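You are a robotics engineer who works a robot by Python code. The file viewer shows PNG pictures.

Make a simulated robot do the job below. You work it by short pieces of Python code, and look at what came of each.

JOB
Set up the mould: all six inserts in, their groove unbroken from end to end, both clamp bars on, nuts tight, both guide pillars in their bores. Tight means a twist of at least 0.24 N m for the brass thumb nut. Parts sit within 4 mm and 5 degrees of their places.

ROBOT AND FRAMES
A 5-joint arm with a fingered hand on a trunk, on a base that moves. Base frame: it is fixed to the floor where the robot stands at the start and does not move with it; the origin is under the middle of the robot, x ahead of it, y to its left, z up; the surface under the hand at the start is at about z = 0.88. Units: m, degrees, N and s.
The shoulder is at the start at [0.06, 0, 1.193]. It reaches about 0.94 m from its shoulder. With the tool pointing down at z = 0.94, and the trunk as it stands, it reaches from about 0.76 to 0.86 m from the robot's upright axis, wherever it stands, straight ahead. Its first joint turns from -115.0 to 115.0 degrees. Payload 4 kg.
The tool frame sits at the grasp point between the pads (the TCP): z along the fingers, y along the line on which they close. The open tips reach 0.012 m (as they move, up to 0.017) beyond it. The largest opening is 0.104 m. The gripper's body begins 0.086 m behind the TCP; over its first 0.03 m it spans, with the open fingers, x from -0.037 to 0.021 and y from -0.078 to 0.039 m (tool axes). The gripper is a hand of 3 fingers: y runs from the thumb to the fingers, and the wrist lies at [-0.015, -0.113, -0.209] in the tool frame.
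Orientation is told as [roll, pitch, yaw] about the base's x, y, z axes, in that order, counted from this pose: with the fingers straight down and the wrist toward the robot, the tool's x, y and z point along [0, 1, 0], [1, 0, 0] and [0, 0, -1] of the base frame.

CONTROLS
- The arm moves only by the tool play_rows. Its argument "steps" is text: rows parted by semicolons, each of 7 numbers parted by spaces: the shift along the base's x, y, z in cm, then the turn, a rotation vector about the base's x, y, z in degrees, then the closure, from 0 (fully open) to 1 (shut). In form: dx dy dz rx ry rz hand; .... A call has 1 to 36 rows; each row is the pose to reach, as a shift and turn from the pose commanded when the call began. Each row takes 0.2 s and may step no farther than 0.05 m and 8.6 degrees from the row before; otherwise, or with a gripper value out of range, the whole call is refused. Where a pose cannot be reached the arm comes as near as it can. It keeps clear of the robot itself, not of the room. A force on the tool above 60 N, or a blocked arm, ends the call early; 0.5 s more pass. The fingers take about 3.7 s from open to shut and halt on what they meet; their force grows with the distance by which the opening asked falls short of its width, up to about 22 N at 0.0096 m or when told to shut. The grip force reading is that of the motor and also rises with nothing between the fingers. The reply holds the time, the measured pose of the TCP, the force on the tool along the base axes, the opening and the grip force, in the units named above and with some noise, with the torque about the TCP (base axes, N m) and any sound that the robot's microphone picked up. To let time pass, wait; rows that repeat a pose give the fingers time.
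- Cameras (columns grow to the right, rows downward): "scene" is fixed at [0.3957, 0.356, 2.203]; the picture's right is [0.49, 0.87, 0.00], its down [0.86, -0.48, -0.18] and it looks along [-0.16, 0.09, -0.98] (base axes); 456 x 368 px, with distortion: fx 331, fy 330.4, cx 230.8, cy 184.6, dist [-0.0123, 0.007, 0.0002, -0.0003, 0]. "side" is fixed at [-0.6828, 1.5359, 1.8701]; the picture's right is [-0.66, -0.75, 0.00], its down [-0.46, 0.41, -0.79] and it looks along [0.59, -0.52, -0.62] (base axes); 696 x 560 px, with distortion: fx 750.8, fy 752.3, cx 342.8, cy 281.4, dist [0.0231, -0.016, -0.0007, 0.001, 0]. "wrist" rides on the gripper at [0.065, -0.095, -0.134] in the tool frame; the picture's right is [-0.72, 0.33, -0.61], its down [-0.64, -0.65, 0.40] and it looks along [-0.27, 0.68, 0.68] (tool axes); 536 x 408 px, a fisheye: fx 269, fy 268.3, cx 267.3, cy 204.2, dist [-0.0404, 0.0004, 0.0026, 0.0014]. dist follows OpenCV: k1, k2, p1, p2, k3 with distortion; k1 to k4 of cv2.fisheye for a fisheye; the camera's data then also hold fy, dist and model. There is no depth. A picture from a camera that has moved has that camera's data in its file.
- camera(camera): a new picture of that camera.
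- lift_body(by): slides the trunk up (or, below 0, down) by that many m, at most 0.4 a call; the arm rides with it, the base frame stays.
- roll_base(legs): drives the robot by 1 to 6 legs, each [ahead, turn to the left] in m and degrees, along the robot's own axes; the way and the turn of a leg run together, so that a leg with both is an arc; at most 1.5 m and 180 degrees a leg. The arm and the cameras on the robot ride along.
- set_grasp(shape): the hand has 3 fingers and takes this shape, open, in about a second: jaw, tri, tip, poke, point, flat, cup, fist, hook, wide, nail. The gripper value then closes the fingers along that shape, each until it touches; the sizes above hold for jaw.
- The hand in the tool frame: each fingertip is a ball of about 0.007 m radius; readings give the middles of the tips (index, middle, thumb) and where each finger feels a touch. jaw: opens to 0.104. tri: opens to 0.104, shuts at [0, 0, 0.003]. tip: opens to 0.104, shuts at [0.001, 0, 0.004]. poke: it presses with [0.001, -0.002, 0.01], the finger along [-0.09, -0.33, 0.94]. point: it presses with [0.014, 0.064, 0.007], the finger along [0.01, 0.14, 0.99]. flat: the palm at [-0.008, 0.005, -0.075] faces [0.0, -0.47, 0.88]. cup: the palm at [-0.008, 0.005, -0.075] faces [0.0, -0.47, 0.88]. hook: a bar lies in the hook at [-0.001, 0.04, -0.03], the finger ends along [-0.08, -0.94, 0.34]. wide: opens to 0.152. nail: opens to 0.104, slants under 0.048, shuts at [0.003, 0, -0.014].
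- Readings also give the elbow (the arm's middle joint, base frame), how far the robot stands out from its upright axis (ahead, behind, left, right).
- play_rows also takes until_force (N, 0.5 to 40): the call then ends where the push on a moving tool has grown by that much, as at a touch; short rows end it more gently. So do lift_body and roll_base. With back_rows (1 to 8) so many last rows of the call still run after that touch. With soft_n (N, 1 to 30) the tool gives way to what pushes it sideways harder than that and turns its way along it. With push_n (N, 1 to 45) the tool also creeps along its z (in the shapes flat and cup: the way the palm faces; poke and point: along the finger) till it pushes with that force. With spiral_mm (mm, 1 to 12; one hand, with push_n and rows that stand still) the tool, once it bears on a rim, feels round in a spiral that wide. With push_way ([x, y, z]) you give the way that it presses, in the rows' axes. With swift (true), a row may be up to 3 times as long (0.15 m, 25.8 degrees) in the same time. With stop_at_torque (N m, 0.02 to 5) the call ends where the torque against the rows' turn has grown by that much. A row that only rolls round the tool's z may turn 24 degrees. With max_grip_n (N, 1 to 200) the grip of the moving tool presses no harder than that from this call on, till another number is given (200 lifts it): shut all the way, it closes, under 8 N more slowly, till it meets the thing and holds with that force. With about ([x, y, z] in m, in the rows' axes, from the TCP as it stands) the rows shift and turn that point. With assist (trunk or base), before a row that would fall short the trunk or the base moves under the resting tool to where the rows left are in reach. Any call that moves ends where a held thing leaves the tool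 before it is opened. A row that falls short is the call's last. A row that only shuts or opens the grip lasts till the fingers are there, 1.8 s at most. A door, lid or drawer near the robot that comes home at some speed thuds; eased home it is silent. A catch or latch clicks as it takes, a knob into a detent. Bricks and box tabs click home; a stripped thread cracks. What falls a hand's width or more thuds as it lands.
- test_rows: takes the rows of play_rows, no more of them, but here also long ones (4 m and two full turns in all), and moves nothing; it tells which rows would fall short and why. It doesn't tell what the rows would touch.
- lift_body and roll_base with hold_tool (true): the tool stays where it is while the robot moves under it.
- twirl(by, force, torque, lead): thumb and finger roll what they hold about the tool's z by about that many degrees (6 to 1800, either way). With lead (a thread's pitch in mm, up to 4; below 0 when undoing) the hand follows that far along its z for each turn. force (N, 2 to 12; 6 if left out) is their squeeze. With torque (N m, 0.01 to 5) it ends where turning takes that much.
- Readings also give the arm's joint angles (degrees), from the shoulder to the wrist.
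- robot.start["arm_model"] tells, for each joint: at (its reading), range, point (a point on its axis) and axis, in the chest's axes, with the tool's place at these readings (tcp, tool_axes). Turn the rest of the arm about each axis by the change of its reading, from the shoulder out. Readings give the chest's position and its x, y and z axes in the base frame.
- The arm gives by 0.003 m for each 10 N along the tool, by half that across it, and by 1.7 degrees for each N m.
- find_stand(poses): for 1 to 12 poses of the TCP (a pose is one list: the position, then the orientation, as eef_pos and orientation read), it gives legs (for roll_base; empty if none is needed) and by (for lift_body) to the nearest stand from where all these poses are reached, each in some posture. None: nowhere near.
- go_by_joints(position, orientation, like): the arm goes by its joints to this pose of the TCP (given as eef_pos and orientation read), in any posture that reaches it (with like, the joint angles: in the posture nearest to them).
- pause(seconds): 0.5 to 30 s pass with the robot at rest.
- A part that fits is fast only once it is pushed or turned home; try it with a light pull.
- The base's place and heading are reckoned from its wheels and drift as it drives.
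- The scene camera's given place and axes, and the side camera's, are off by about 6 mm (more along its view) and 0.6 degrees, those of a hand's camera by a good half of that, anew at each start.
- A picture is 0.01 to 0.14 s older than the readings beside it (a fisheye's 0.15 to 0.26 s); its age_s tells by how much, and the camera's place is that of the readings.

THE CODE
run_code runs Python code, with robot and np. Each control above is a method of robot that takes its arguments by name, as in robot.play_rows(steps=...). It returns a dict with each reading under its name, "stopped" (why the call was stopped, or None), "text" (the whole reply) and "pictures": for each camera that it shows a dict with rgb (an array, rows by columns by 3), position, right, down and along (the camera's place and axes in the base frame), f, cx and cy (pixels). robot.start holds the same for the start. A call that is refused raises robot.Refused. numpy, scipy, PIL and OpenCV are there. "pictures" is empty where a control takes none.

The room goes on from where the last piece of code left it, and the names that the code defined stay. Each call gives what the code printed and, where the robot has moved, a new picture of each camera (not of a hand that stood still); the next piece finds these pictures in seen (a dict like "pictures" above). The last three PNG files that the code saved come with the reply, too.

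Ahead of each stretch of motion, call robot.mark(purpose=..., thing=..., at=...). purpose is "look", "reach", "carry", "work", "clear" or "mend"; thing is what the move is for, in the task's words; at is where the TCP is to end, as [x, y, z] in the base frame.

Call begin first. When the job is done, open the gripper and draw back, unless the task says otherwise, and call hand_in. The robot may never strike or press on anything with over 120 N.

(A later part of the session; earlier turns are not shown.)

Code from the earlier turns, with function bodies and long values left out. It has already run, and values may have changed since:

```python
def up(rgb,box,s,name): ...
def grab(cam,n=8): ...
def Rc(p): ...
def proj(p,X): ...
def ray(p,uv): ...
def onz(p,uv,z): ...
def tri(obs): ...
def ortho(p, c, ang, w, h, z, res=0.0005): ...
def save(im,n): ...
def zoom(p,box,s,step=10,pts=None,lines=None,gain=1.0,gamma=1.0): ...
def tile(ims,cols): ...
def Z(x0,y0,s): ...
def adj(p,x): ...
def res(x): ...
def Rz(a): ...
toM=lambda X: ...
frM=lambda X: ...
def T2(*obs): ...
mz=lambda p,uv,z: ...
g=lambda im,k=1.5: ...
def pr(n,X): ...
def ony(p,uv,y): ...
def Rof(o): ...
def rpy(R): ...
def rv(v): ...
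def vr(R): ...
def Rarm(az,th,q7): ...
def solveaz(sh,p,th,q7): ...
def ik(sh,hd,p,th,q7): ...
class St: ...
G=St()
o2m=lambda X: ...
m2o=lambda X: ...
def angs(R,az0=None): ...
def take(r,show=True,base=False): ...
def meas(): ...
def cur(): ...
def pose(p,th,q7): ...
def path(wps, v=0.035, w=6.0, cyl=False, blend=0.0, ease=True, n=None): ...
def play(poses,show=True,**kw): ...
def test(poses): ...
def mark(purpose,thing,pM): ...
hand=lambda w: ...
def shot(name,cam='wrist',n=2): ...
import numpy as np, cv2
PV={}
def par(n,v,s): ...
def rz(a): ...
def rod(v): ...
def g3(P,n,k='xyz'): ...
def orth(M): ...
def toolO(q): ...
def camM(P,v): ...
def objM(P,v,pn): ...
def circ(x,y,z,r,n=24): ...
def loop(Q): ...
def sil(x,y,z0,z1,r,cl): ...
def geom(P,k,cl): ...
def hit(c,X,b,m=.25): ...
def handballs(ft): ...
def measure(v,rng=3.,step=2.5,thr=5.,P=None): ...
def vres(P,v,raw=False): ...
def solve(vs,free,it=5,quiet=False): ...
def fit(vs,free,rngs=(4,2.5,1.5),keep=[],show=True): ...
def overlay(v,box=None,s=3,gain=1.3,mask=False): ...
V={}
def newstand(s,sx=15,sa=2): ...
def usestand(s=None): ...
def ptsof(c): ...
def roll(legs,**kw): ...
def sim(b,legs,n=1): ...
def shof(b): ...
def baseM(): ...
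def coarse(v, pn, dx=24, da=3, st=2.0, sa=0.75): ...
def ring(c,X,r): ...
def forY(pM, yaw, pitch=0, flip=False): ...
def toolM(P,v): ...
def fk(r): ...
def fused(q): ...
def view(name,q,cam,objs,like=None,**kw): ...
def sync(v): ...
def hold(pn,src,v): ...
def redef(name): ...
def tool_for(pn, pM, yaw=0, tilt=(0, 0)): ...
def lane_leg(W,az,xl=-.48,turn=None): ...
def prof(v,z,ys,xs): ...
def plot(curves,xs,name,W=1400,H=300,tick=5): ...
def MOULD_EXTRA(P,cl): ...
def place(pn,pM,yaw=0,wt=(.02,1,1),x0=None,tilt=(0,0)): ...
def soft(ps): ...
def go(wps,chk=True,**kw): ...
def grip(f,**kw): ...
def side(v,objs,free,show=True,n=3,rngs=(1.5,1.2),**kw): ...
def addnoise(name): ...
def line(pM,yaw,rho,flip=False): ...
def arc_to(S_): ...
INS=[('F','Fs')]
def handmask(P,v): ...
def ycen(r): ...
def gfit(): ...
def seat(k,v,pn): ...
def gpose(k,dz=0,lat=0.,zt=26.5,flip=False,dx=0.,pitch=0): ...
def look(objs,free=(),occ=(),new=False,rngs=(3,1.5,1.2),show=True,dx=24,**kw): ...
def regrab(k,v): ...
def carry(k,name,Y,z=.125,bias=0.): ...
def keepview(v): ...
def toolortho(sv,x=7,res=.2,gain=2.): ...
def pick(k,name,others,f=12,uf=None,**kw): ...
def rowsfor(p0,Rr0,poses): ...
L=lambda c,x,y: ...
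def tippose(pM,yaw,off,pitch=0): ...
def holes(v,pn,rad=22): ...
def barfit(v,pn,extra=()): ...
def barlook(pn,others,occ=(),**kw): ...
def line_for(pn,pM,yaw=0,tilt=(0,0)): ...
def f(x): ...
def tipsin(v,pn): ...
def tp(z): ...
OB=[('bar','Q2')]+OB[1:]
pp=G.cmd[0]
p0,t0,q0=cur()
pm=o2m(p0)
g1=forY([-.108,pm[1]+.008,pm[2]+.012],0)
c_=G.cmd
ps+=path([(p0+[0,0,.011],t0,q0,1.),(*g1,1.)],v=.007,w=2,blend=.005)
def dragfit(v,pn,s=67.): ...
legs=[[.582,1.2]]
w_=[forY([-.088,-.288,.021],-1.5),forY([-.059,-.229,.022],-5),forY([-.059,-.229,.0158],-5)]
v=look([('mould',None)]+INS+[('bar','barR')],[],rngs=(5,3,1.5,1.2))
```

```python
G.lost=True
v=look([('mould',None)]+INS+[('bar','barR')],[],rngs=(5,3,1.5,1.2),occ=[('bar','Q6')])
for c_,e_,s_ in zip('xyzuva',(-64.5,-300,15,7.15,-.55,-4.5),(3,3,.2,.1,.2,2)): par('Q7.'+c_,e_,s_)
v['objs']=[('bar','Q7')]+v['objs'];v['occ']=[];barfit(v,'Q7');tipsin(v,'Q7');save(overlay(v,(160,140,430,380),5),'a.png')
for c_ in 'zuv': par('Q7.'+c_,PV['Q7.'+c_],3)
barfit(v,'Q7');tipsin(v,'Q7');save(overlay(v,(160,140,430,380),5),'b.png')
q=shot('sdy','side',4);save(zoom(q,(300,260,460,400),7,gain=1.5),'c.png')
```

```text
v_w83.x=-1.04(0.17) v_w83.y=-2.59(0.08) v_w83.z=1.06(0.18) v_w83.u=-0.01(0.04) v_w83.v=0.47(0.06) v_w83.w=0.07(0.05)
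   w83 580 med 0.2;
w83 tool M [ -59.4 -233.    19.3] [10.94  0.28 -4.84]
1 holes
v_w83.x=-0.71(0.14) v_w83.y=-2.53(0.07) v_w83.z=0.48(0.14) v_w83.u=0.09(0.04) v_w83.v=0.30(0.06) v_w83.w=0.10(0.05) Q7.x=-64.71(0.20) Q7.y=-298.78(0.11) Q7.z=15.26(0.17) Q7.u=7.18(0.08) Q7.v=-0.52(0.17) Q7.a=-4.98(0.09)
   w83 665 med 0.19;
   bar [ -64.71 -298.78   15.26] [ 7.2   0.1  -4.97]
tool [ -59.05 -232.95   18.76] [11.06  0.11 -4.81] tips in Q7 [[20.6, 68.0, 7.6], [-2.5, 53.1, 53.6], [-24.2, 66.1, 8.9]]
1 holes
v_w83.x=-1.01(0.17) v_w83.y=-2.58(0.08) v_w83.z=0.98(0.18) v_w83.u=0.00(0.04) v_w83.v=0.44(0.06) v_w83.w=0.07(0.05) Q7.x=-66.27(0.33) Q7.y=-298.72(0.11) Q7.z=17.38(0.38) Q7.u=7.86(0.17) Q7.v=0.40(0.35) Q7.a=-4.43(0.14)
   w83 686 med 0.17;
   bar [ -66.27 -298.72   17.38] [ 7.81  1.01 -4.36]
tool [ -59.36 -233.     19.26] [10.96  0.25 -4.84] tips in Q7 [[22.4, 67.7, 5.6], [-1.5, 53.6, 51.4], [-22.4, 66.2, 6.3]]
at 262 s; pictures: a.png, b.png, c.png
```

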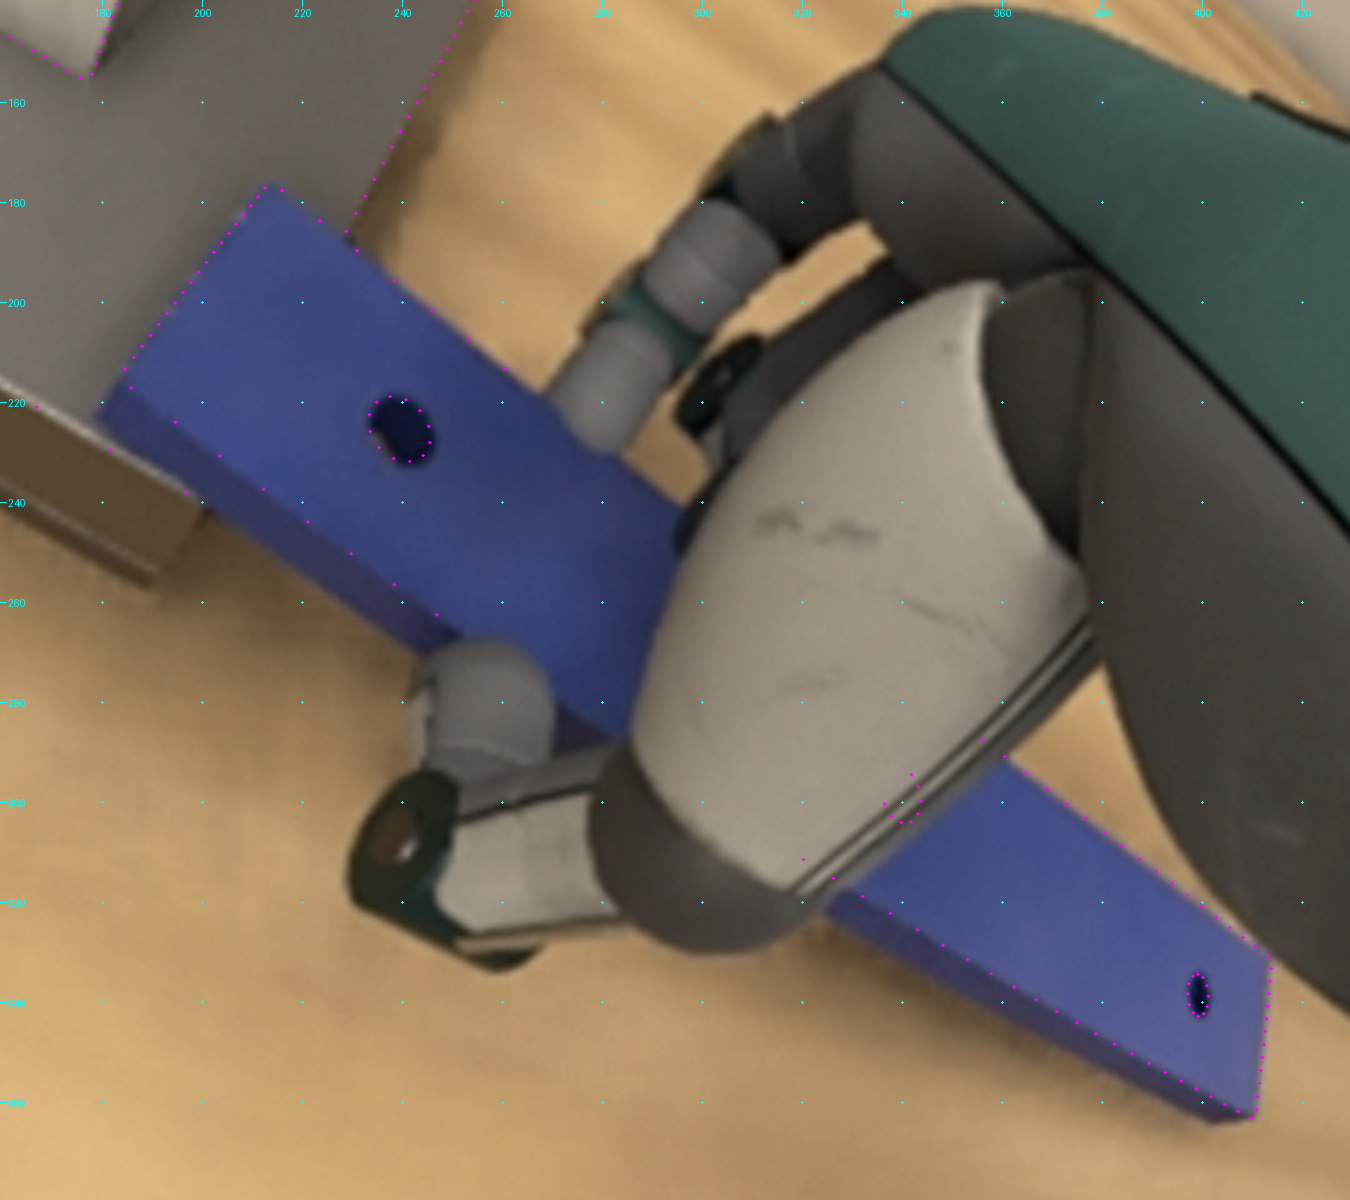

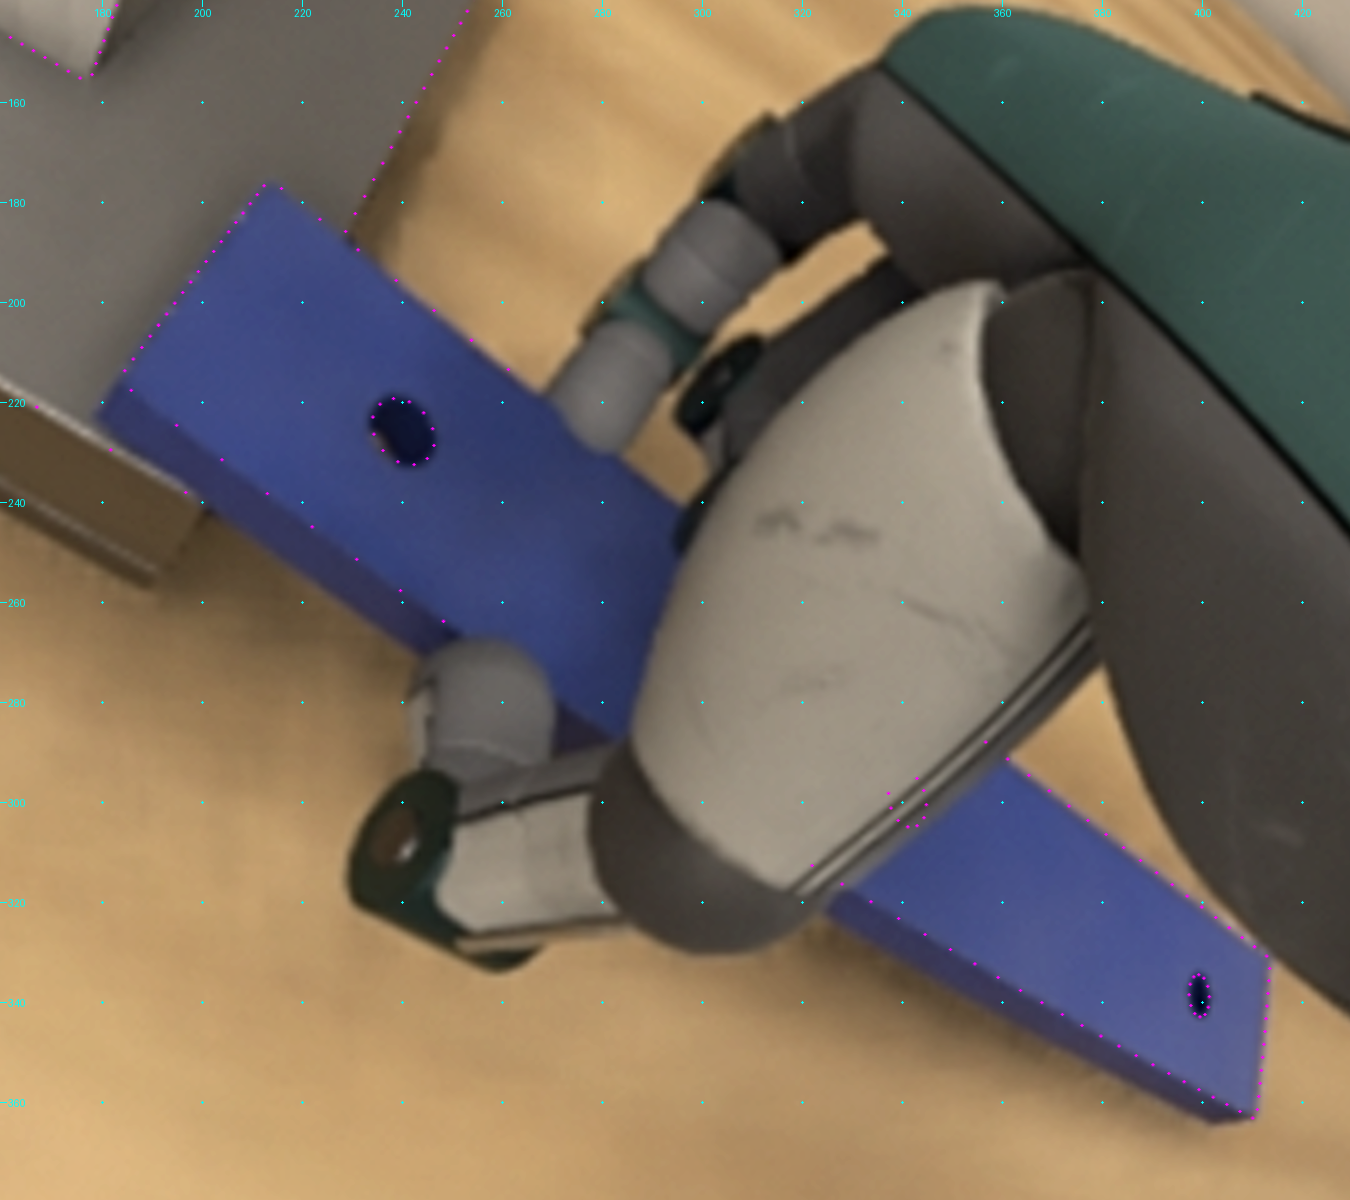

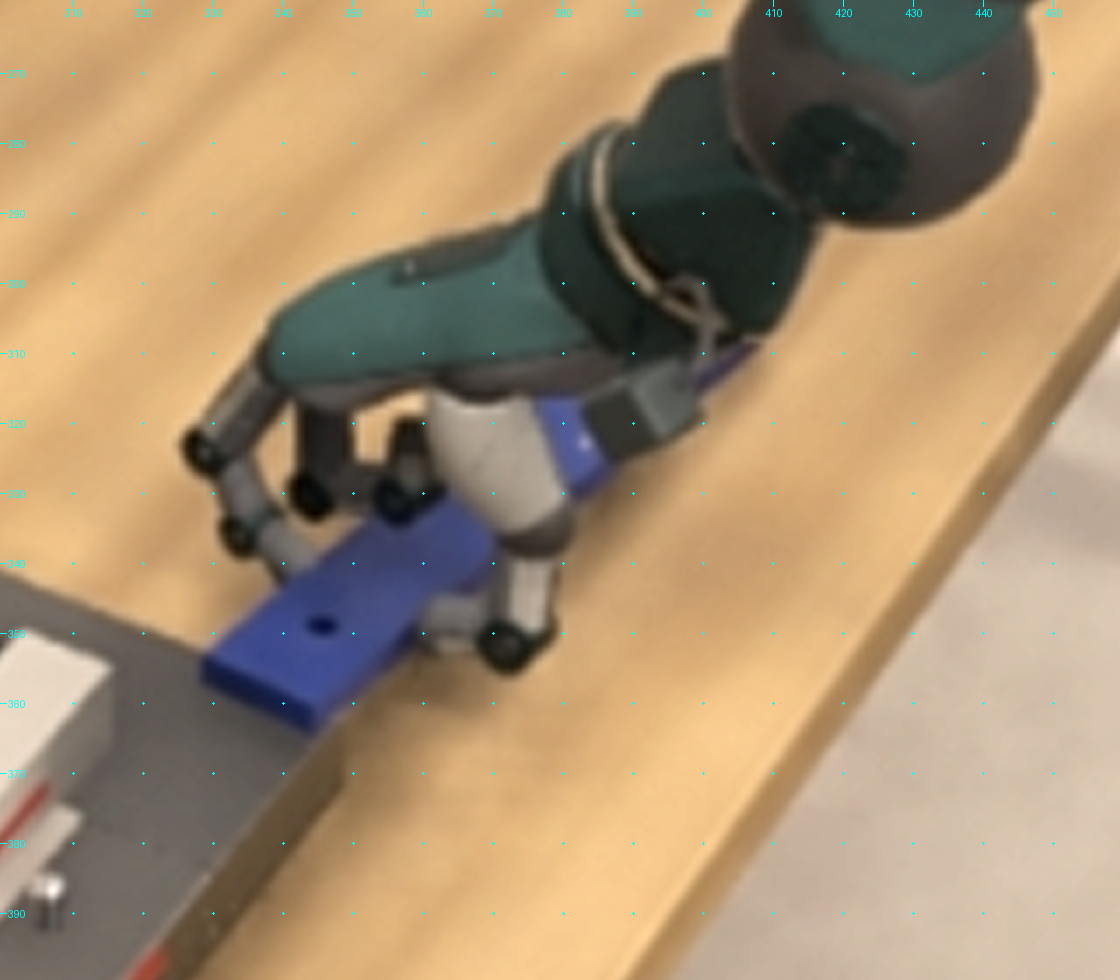

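```python
par('b.z0',-1,2)
geom0=geom
def geom(P,k,cl):
    E,B=geom0(P,k,cl)
    if k=='bar':
        a=P['b.W']/2;b=P['b.L']/2;z=P['b.z0']
        E=np.concatenate([E,np.array(loop([(-a,b,z),(-a,-b,z),(a,-b,z),(a,b,z)]),float)]);B=[((-a,-b,z),(a,b,P['b.t']))]
    return E,B
fit([v],['b.z0','Q7.*',f"v_{v['name']}.*"],(2,1.5,1.2));tipsin(v,'Q7');sync(v)
for nm,pn in(('w81','Q5'),('w80','Q4'),('w72','Q0')):
    z_=PV['b.z0'];fit([V[nm]],['b.z0'],(2,1.5,1.2));PV['b.z0']=z_
```

```text
v_w83.x=-1.02(0.17) v_w83.y=-2.58(0.08) v_w83.z=1.01(0.18) v_w83.u=-0.00(0.04) v_w83.v=0.46(0.06) v_w83.w=0.07(0.05) Q7.x=-66.13(0.31) Q7.y=-298.82(0.10) Q7.z=17.22(0.34) Q7.u=7.77(0.15) Q7.v=0.32(0.34) Q7.a=-4.48(0.12) b.z0=-1.69(0.21)
   w83 737 med 0.17;
tool [ -59.36 -233.01   19.29] [10.95  0.27 -4.84] tips in Q7 [[22.2, 67.8, 5.9], [-1.6, 53.6, 51.7], [-22.6, 66.3, 6.6]]
b.z0=-1.42(0.15)
   w81 296 med 0.17;
b.z0=-1.64(0.19)
   w80 228 med 0.17;
b.z0=-1.53(0.14)
   w72 245 med 0.07;
at 262 s; pictures: none, as the robot has not moved
```

```python
PV['b.z0']=-1.7;par('barR.z',29.8,.5)
JOFF=np.array([0,-.6,3.5])
def tp(z,pn='Q7'):
    p,R=objM(PV,None,pn);return tippose(p+R@[0,0,4.]+[0,0,z],PV[pn+'.a'],JOFF)
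mark('mend','front clamp bar',o2m(tp(0)[0]))
p0,t0,q0=cur()
play([(*G.cmd,hand(.046))])
g1=tp(30)
go([(p0+(g1[0]-p0)*[.25,.25,.7],t0,q0+(g1[2]-q0)*.25,hand(.046)),(*g1,hand(.046))],v=.014,w=3,blend=.02)
take(robot.set_grasp(shape='jaw'));G.h=0.
MO=[('mould',None)]+INS+[('bar','barR')]
for c_ in 'xyzuva': par('Q8.'+c_,PV['Q7.'+c_],1)
v=look([('bar','Q8')]+MO,['Q8.*'],rngs=(5,3,1.5,1.2));tipsin(v,'Q8');save(overlay(v,s=2.4),'b.png')
```

```text
t 264.6 stop None | M [ -58.5 -229.4   18.1] rpyM [11.  -0.1 -4.9] F [0.8 0.1 0. ] T [-0.02  0.02  0.02] w 0.0465 gf 0.1 q [81.1, 36.5, 0.0, 132.7, 0.0, -27.7, 17.8]
    {'mean force': [-0.12, 0.06, -0.22], "joints allow a turn about the tool's z of": [0.0, 0.0]}
    meas-cmd mm [-0.4  3.7 -1.2] deg [ 0.14 -0.34 -0.07]
t 266.8 stop None | M [ -65.9 -295.3   50.9] rpyM [ 5.  -0.5 -4.7] F [-0.8  0.7 -0.8] T [ 0.02 -0.02  0.04] w 0.0465 gf 0.1 q [88.6, 28.9, 0.0, 136.3, 0.0, -22.9, 8.2]
    {"joints allow a turn about the tool's z of": [0.0, 0.0]}
    meas-cmd mm [-1.8  4.  -3.8] deg [ 0.8  -0.3  -0.23]
t 267.7 stop None | M [ -65.7 -295.3   50.9] rpyM [ 5.  -0.5 -4.7] F [ 0.   0.1 -0.5] T [ 0.01 -0.   -0.01] w 0.0963 gf 0.0 q [88.6, 28.9, 0.0, 136.2, 0.0, -22.9, 8.2]
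Q8.x=-66.06(0.26) Q8.y=-298.68(0.16) Q8.z=16.61(0.30) Q8.u=7.75(0.13) Q8.v=0.24(0.32) Q8.a=-4.53(0.10) v_w84.x=-0.73(0.24) v_w84.y=-2.05(0.14) v_w84.z=0.21(0.27) v_w84.u=0.03(0.06) v_w84.v=0.31(0.06) v_w84.w=0.00(0.07)
   w84 556 med 0.17;
w84 tool M [ -66.5 -296.8   51.7] [ 5.02 -0.19 -4.7 ]
tool [ -66.48 -296.79   51.68] [ 5.02 -0.19 -4.7 ] tips in Q8 [[51.5, 10.6, 29.9], [55.1, -4.2, 32.2], [-59.1, 7.9, 30.8]]
at 268 s; pictures: scene, wrist, side, b.png
```

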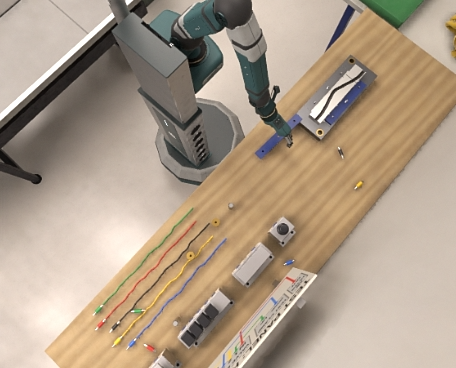

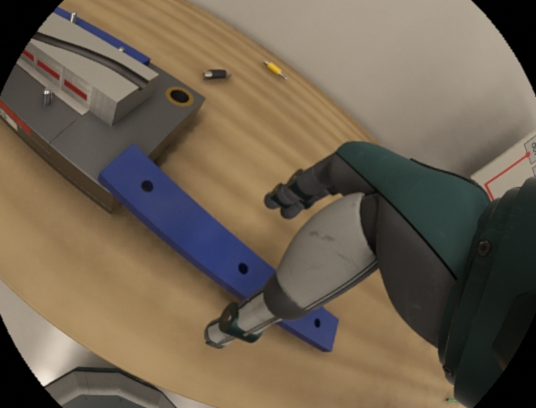

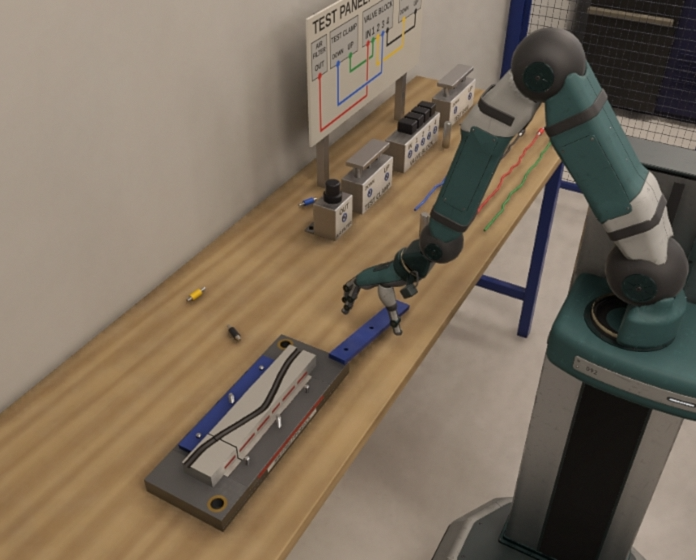

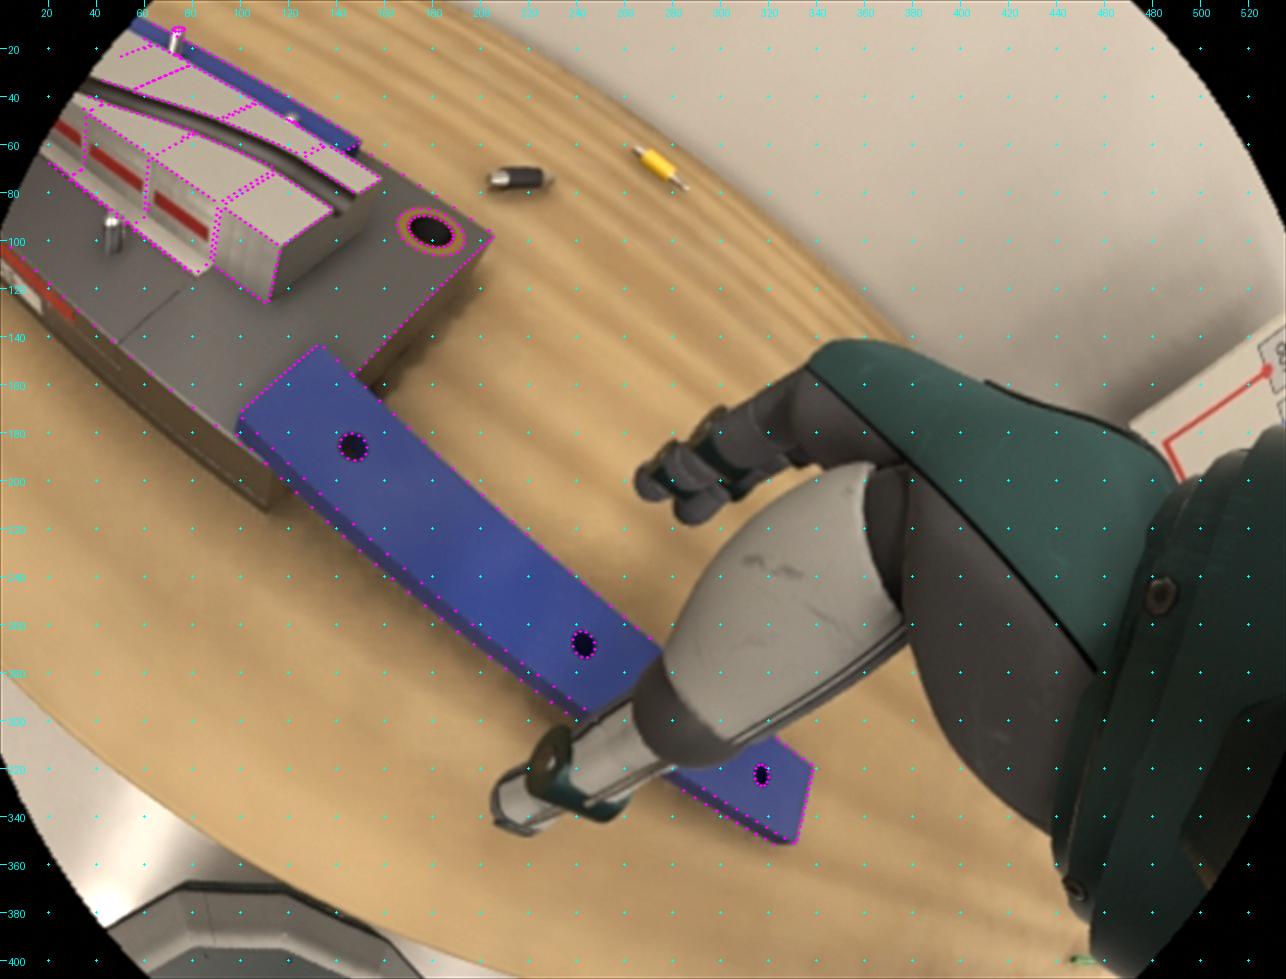

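```python
go([(*tp(-.3,'Q8'),hand(.044))],v=.008,w=3)
v=look([('bar','Q8')]+MO,[],rngs=(5,3,1.5,1.2));fit([V['w84'],v],['Q8.*','v_w84.*',f"v_{v['name']}.*"],(1.5,1.2));sync(v);tipsin(v,'Q8')
```

```text
t 271.3 stop None | M [ -65.8 -297.4   23.7] rpyM [ 4.4 -0.1 -4.4] F [-1.  -0.1  0.5] T [-0.01  0.01  0.01] w 0.0441 gf 0.0 q [89.0, 34.2, 0.0, 134.7, 0.0, -26.2, 7.3]
    {"joints allow a turn about the tool's z of": [0.0, 0.0]}
    meas-cmd mm [-1.   1.9 -0.1] deg [ 0.08 -0.08  0.12]
v_w85.x=0.23(0.07) v_w85.y=-2.69(0.06) v_w85.z=0.54(0.08) v_w85.u=0.09(0.04) v_w85.v=0.29(0.05) v_w85.w=0.02(0.03)
   w85 485 med 0.17;
w85 tool M [ -64.9 -300.2   23.8] [ 4.46  0.17 -4.35]
Q8.x=-66.06(0.19) Q8.y=-298.71(0.12) Q8.z=16.51(0.21) Q8.u=7.78(0.09) Q8.v=0.20(0.21) Q8.a=-4.52(0.07) v_w84.x=-0.75(0.18) v_w84.y=-2.08(0.12) v_w84.z=0.14(0.20) v_w84.u=0.06(0.05) v_w84.v=0.31(0.06) v_w84.w=0.01(0.05) v_w85.x=0.22(0.18) v_w85.y=-2.70(0.11) v_w85.z=0.45(0.20) v_w85.u=0.11(0.05) v_w85.v=0.27(0.06) v_w85.w=0.01(0.06)
   w84 558 med 0.17;   w85 486 med 0.18;
tool [ -64.94 -300.17   23.76] [ 4.48  0.15 -4.35] tips in Q8 [[30.2, 6.0, 3.3], [30.2, -11.9, 4.5], [-27.4, -0.5, 4.1]]
at 271 s; pictures: scene, wrist, side
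```

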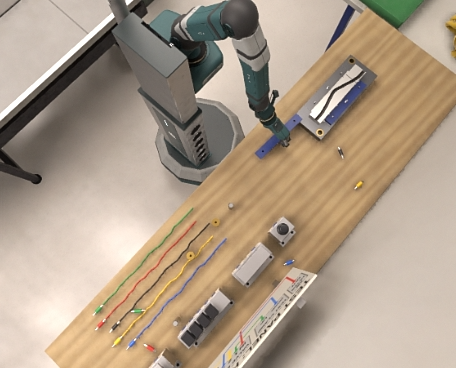

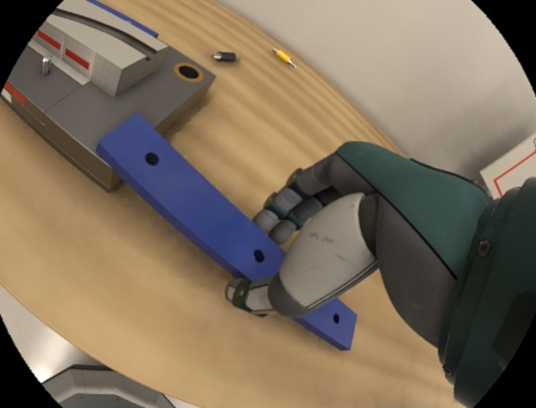

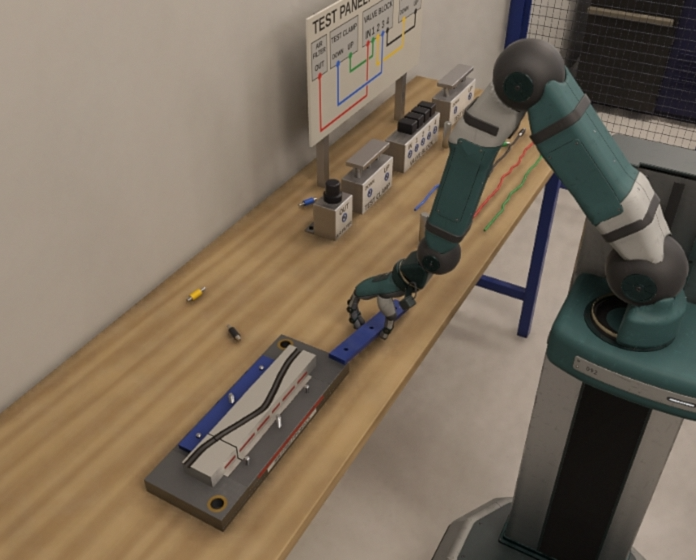

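```python
pp=G.cmd[0]+rz(-G.a)@np.array([-.0009,.0003,-.0004])
play([(pp,G.cmd[1],hand(.040)),(pp,G.cmd[1],1.0)],max_grip_n=12)
for c_ in 'xyzuva': par('Q9.'+c_,PV['Q8.'+c_],1)
v=look([('bar','Q9')]+MO,['Q9.*']);tipsin(v,'Q9');hold('Qh','Q9',v)
assert all(t is not None for t in G.r['touch'])
TL=(0,-11)
W,az,th,q7=line_for('Qh',[-48,0,56],0,TL);legs=lane_leg(W,az,turn=0);b=baseM();e=sim(b,legs)[-1];print(az,th,q7,legs,e)
pf,Rf=tool_for('Qh',[-55,0,80],0,(0,-4));_,th,q7=angs(Rf,0);rel=rz(-e[2])@(pf-np.r_[e[:2],0]);p1=rz(b[2])@rel+np.r_[b[:2],0];print(p1)
mark('carry','front clamp bar',tool_for('Qh',[-48,0,54],0,TL)[0])
p0,t0,q0=cur()
go([(p0+[0,0,.022],t0,q0,1.),(m2o(p1),th,q7,1.)],v=.008,w=2,blend=.012)
v=barlook('Qh',MO);save(overlay(v,s=2.4),'b.png')
```

```text
t 272.9 stop None | M [ -65.9 -297.5   23. ] rpyM [ 4.4 -0.2 -4.4] F [-0.5 -0.8 -0.8] T [ 0.01 -0.06  0.01] w 0.0323 gf 11.6 q [89.0, 34.1, 0.0, 134.9, 0.0, -26.5, 7.3]
    {'touch': [[0.0063, 0.0185, 0.0037], [-0.0112, 0.0175, 0.0039], [-0.0002, -0.0179, 0.0029]], "joints allow a turn about the tool's z of": [0.0, 0.0]}
    meas-cmd mm [-0.9  2.2 -0.4] deg [ 0.01 -0.36 -0.06]
Q9.x=-66.28(0.27) Q9.y=-298.76(0.17) Q9.z=16.31(0.28) Q9.u=7.94(0.11) Q9.v=0.18(0.27) Q9.a=-4.47(0.10) v_w86.x=-1.22(0.25) v_w86.y=-2.45(0.15) v_w86.z=-0.22(0.26) v_w86.u=0.15(0.06) v_w86.v=0.31(0.06) v_w86.w=0.05(0.07)
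   w86 487 med 0.12;
w86 tool M [ -66.9 -299.9   23. ] [ 4.57  0.07 -4.34]
tool [ -66.91 -299.94   23.05] [ 4.57  0.07 -4.34] tips in Q9 [[22.5, 4.7, 2.7], [22.1, -10.7, 4.3], [-23.4, -1.0, 2.9]]
-3.401871620158508 131.19610462775776 -4.379415372151024 [[np.float64(0.34291845013076827), 0]] [-0.5097 -0.0454 90.4245]
[-0.0536 -0.3432  0.0868]
t 275.9 stop None | M [ -53.  -341.1   86.3] rpyM [-3.3 -4.7  0.9] F [ 0.3 -1.  -7. ] T [0. 0. 0.] w 0.031 gf 12.3 q [93.5, 23.3, 0.0, 136.9, 0.0, -22.1, -4.9]
    {'touch': [[0.0057, 0.0169, 0.004], [-0.0111, 0.0178, 0.0046], [0.0003, -0.0178, 0.0028]], "joints allow a turn about the tool's z of": [0.0, 0.0]}
    meas-cmd mm [-0.1  2.2 -0.5] deg [0.04 0.02 0.28]
w87 tool M [ -53.1 -343.1   87.2] [-3.2  -4.56  0.82]
   held Qh [ -52.03 -342.73   80.47] [ 0.17 -3.86  0.66]
3 holes
Qh.x=0.30(0.10) Qh.y=0.51(0.08) Qh.z=-8.35(0.11) Qh.u=0.93(0.09) Qh.v=-0.02(0.29) Qh.a=0.10(0.07) v_w87.x=-0.45(0.30) v_w87.y=-2.29(0.17) v_w87.z=-0.04(0.38) v_w87.u=0.08(0.07) v_w87.v=0.24(0.08) v_w87.w=-0.04(0.07)
   w87 459 med 0.17;
   bar [ -52.25 -342.53   78.95] [ 1.06 -3.89  0.76]
   tips in bar [[22.8, 4.5, 4.1], [22.4, -10.9, 6.0], [-23.0, -1.1, 4.4]] touch [[16.6, 5.0, 4.1], [17.6, -11.8, 4.8], [-18.1, -0.3, 5.3]]
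at 276 s; pictures: scene, wrist, side, b.png
```

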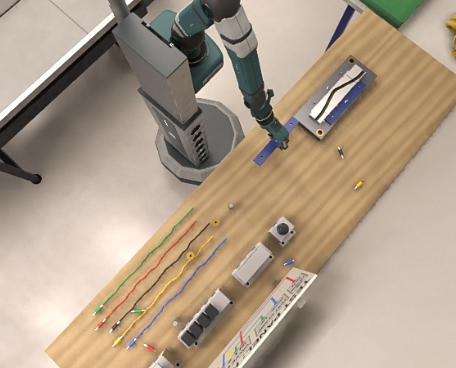

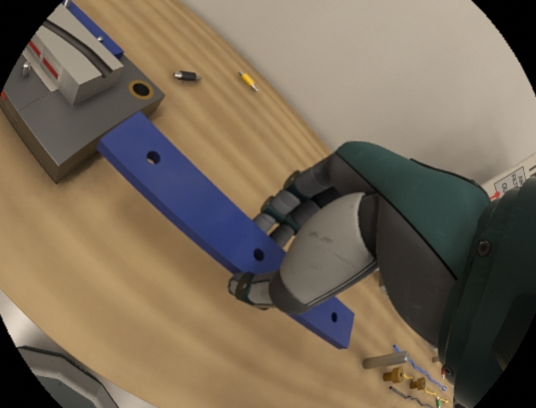

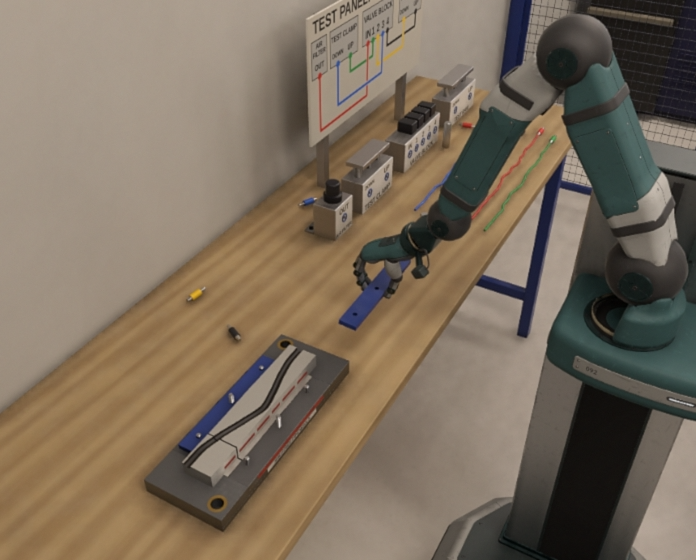

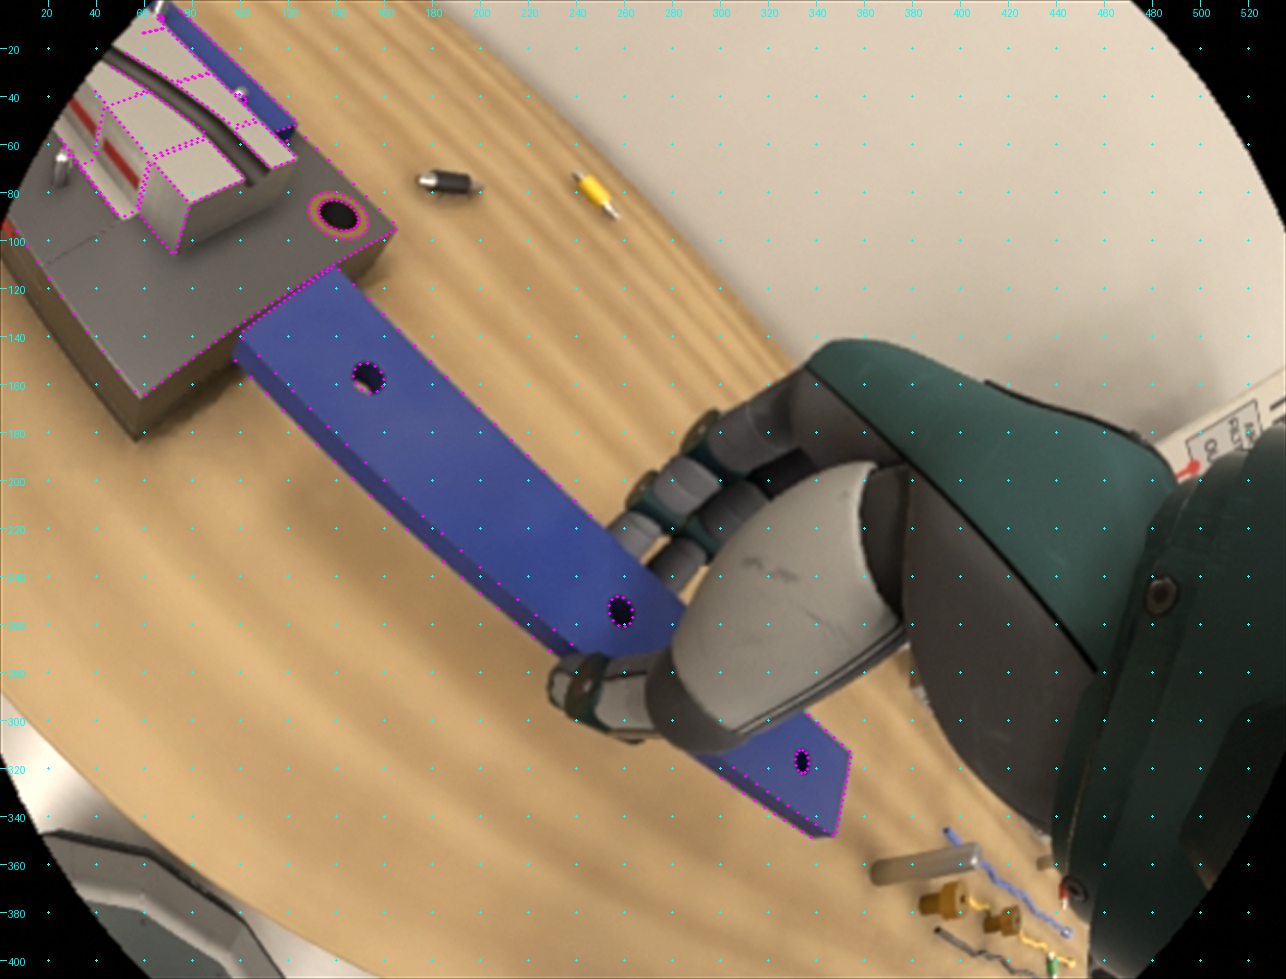

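```python
W,az,th,q7=line_for('Qh',[-48,0,56],0,TL);legs=lane_leg(W,az,turn=0);print(legs)
roll([[legs[0][0]*.98,0]])
v=barlook('Qh',MO,new=True)
g1=place('Qh',[-48.3,0,70],0,tilt=TL);g2=place('Qh',[-48.3,0,60.5],0,tilt=TL);print(G.err)
assert abs(G.err[0])<1.6 and G.r['force'][2]<-4
go([(*g1,1.),(*g2,1.)],v=.006,w=2,blend=.006)
v=barlook('Qh',MO,rngs=(5,3,1.5,1.2));save(overlay(v,s=2.4),'b.png')
```

```text
[[np.float64(0.3520081372031859), 0]]
t 278.4 stop None | M [-55.8   1.4  86.4] rpyM [-3.5 -5.2  1.1] F [-0.4  0.1 -6.6] T [-0.   -0.01  0.02] w 0.031 gf 11.6 q [93.5, 23.4, 0.0, 137.1, 0.0, -22.6, -5.1]
    {'touch': [[0.0056, 0.0183, 0.0045], [-0.0116, 0.0183, 0.0045], [0.0001, -0.018, 0.0028]]}
    base M [-0.508 -0.045 90.528] shoulder M [-0.509  0.015  0.311]
coarse sw88 [ 0.6  0.  -2.   0. ]
w88 tool M [-54.7   0.3  87.3] [-3.38 -5.02  1.09]
   held Qh [-53.79   0.81  78.97] [ 0.93 -4.34  1.06]
3 holes
Qh.x=0.29(0.11) Qh.y=0.45(0.08) Qh.z=-8.33(0.12) Qh.u=0.60(0.09) Qh.v=-0.23(0.30) Qh.a=0.06(0.07) v_w88.x=0.02(0.10) v_w88.y=-0.00(0.15) v_w88.z=0.10(0.12) v_w88.u=0.09(0.04) v_w88.v=0.10(0.06) v_w88.w=0.01(0.04)
   w88 537 med 0.18;
   bar [-53.78   0.76  79.01] [ 0.56 -4.54  0.98]
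   tips in bar [[22.9, 4.6, 4.1], [22.5, -10.8, 5.8], [-23.0, -1.1, 4.5]] touch [[18.1, 4.9, 3.6], [18.1, -12.2, 4.8], [-18.2, -0.5, 5.4]]
[ 0.9187 -0.      0.0004]
t 280.3 stop None | M [-51.2  -2.1  68.5] rpyM [ -2.9 -11.3  -0.1] F [-0.6  0.1 -6.3] T [ 0.02 -0.01 -0.03] w 0.031 gf 12.3 q [93.7, 28.7, 0.0, 139.3, 0.0, -36.5, -3.9]
    {'touch': [[0.0058, 0.0184, 0.0044], [-0.0107, 0.0186, 0.0041], [-0.0008, -0.0187, 0.0026]], "joints allow a turn about the tool's z of": [0.0, 0.0]}
    meas-cmd mm [-0.4 -1.9 -0.1] deg [ 0.05  0.2  -0.03]
w89 tool M [-50.2  -0.1  68.9] [ -2.9  -11.3    0.04]
   held Qh [-48.34   0.43  60.8 ] [  1.04 -10.83   0.03]
3 holes
Qh.x=-0.05(0.11) Qh.y=0.48(0.08) Qh.z=-8.28(0.12) Qh.u=0.71(0.09) Qh.v=-0.18(0.26) Qh.a=0.06(0.07) v_w89.x=0.56(0.10) v_w89.y=1.52(0.12) v_w89.z=0.15(0.09) v_w89.u=0.05(0.03) v_w89.v=0.09(0.06) v_w89.w=0.12(0.04)
   w89 584 med 0.17;
   bar [-48.69   0.47  60.78] [  1.16 -10.78  -0.07]
   tips in bar [[23.2, 4.6, 4.0], [22.8, -10.9, 5.8], [-22.7, -1.1, 4.4]] touch [[18.5, 5.1, 3.7], [18.7, -11.3, 5.1], [-18.6, -1.4, 5.6]]
at 280 s; pictures: scene, wrist, side, b.png
```

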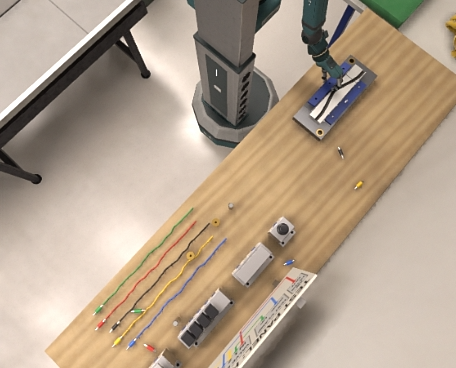

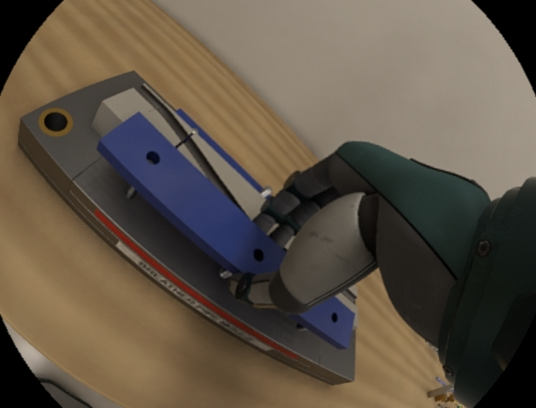

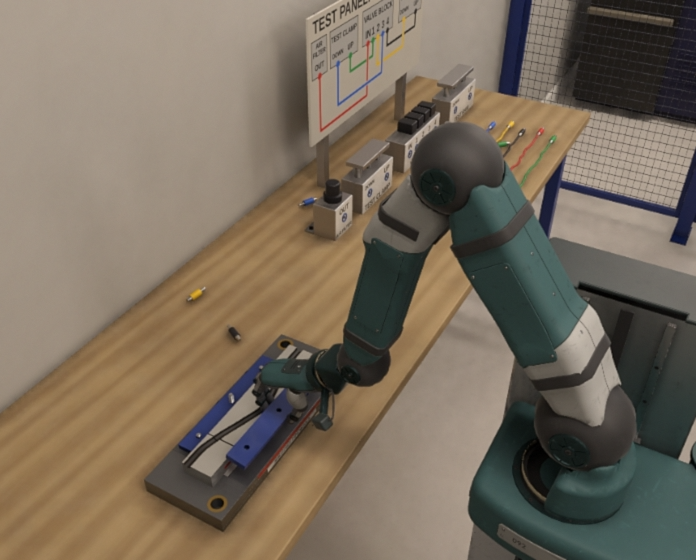

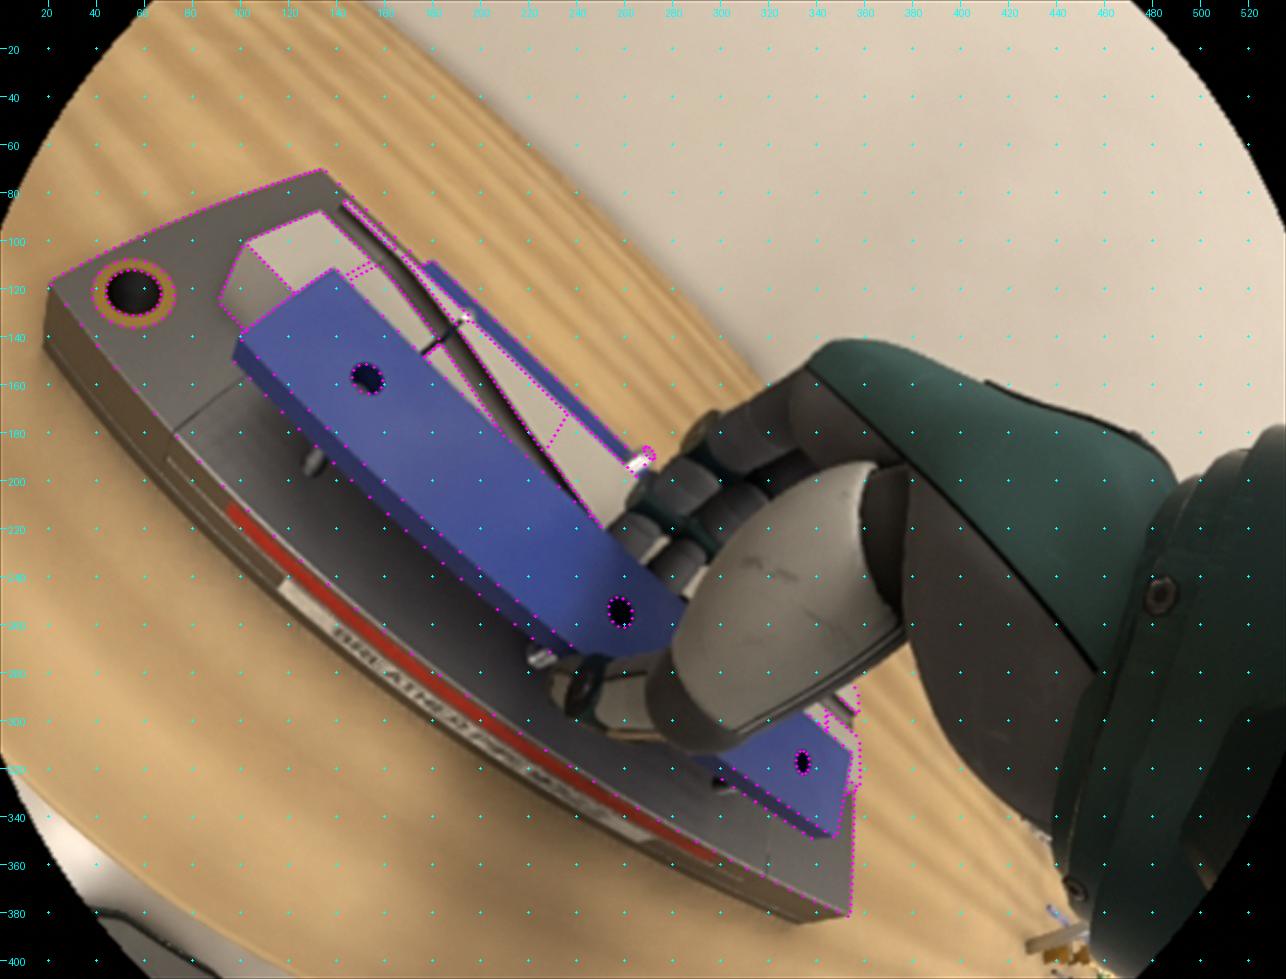

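```python
g1=place('Qh',[-48.25,0,57.5],0,tilt=TL);g2=place('Qh',[-48.2,0,53.8],0,tilt=TL)
go([(*g1,1.),(*g2,1.)],v=.0012,w=1,blend=0,ease=False,until_force=2.5)
v=barlook('Qh',MO,rngs=(5,3,1.5,1.2))
```

```text
t 281.8 stop None | M [-51.8  -1.4  62. ] rpyM [ -3.  -11.5  -0.1] F [-0.6  0.  -4.4] T [-0.01  0.   -0.01] w 0.031 gf 11.9 q [93.8, 30.0, 0.0, 139.0, 0.0, -37.6, -3.9]
    {'touch': [[0.0079, 0.0189, 0.0045], [-0.0107, 0.0187, 0.0041], [0.0001, -0.0179, 0.0036]], "joints allow a turn about the tool's z of": [0.0, 0.0]}
    meas-cmd mm [-1.7 -1.5  0.1] deg [-0.04  0.01 -0.03]
w90 tool M [-50.5  -0.7  63.3] [ -2.95 -11.33   0.  ]
   held Qh [-49.04  -0.16  55.2 ] [  1.09 -10.81   0.  ]
3 holes
Qh.x=-0.07(0.11) Qh.y=0.48(0.09) Qh.z=-8.23(0.12) Qh.u=0.55(0.09) Qh.v=-0.12(0.25) Qh.a=0.08(0.07) v_w90.x=0.45(0.10) v_w90.y=1.25(0.11) v_w90.z=1.34(0.09) v_w90.u=0.03(0.03) v_w90.v=0.20(0.05) v_w90.w=0.11(0.04)
   w90 606 med 0.18;
   bar [-49.07  -0.18  55.24] [  0.95 -10.75  -0.08]
   tips in bar [[23.2, 4.5, 4.0], [22.8, -10.9, 5.8], [-22.7, -1.1, 4.3]] touch [[19.0, 7.2, 3.4], [18.8, -11.3, 5.1], [-17.8, -0.6, 4.5]]
at 282 s; pictures: scene, wrist, side
```

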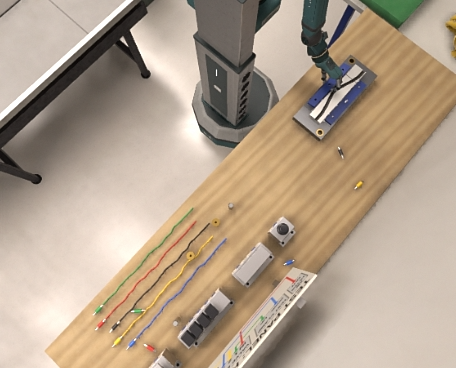

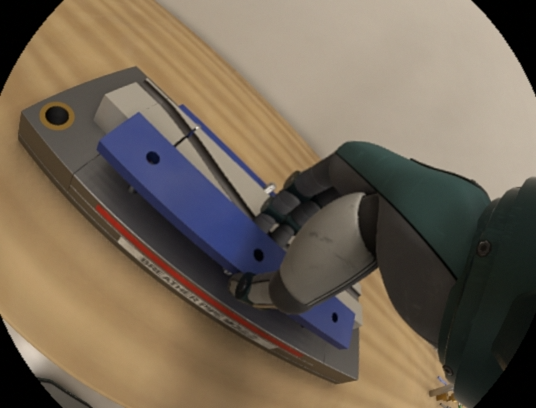

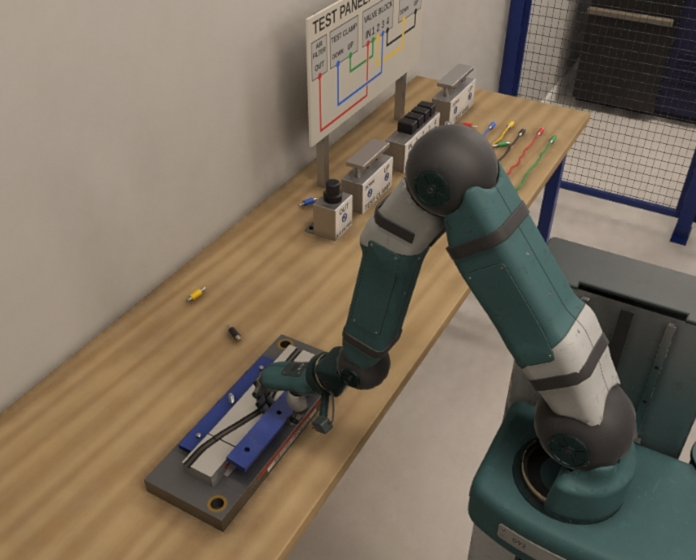

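```python
g2=place('Qh',[-48.2,0,54.8],0,tilt=TL)
go([(*g2,1.)],v=.0006,w=1,ease=False)
v=barlook('Qh',MO,rngs=(5,3,1.5,1.2))
```

```text
t 282.4 stop None | M [-51.2  -1.1  61.8] rpyM [ -2.6 -11.8  -0.4] F [-0.3 -0.6 -6. ] T [ 0.01 -0.03 -0.02] w 0.031 gf 11.8 q [93.8, 30.2, 0.0, 139.1, 0.0, -38.3, -3.5]
    {'touch': [[0.0069, 0.018, 0.0054], [-0.0112, 0.0183, 0.0034], [-0.0011, -0.0178, 0.0033]], "joints allow a turn about the tool's z of": [0.0, 0.0]}
    meas-cmd mm [-1.3 -1.  -1.1] deg [ 0.36 -0.1  -0.26]
w91 tool M [-49.7  -0.5  62.2] [ -2.71 -11.76  -0.23]
   held Qh [-48.2    0.03  54.16] [  1.16 -11.18  -0.19]
3 holes
Qh.x=-0.15(0.11) Qh.y=0.46(0.08) Qh.z=-8.22(0.12) Qh.u=0.67(0.09) Qh.v=-0.17(0.25) Qh.a=0.08(0.07) v_w91.x=0.68(0.10) v_w91.y=0.98(0.11) v_w91.z=0.16(0.08) v_w91.u=-0.04(0.03) v_w91.v=0.12(0.05) v_w91.w=0.15(0.04)
   w91 607 med 0.18;
   bar [-48.29   0.01  54.15] [  1.32 -11.23  -0.31]
   tips in bar [[23.3, 4.6, 4.0], [22.9, -10.8, 5.8], [-22.6, -1.1, 4.3]] touch [[18.2, 6.2, 2.5], [18.5, -11.7, 5.8], [-17.6, -1.7, 4.8]]
at 282 s; pictures: scene, wrist, side
```

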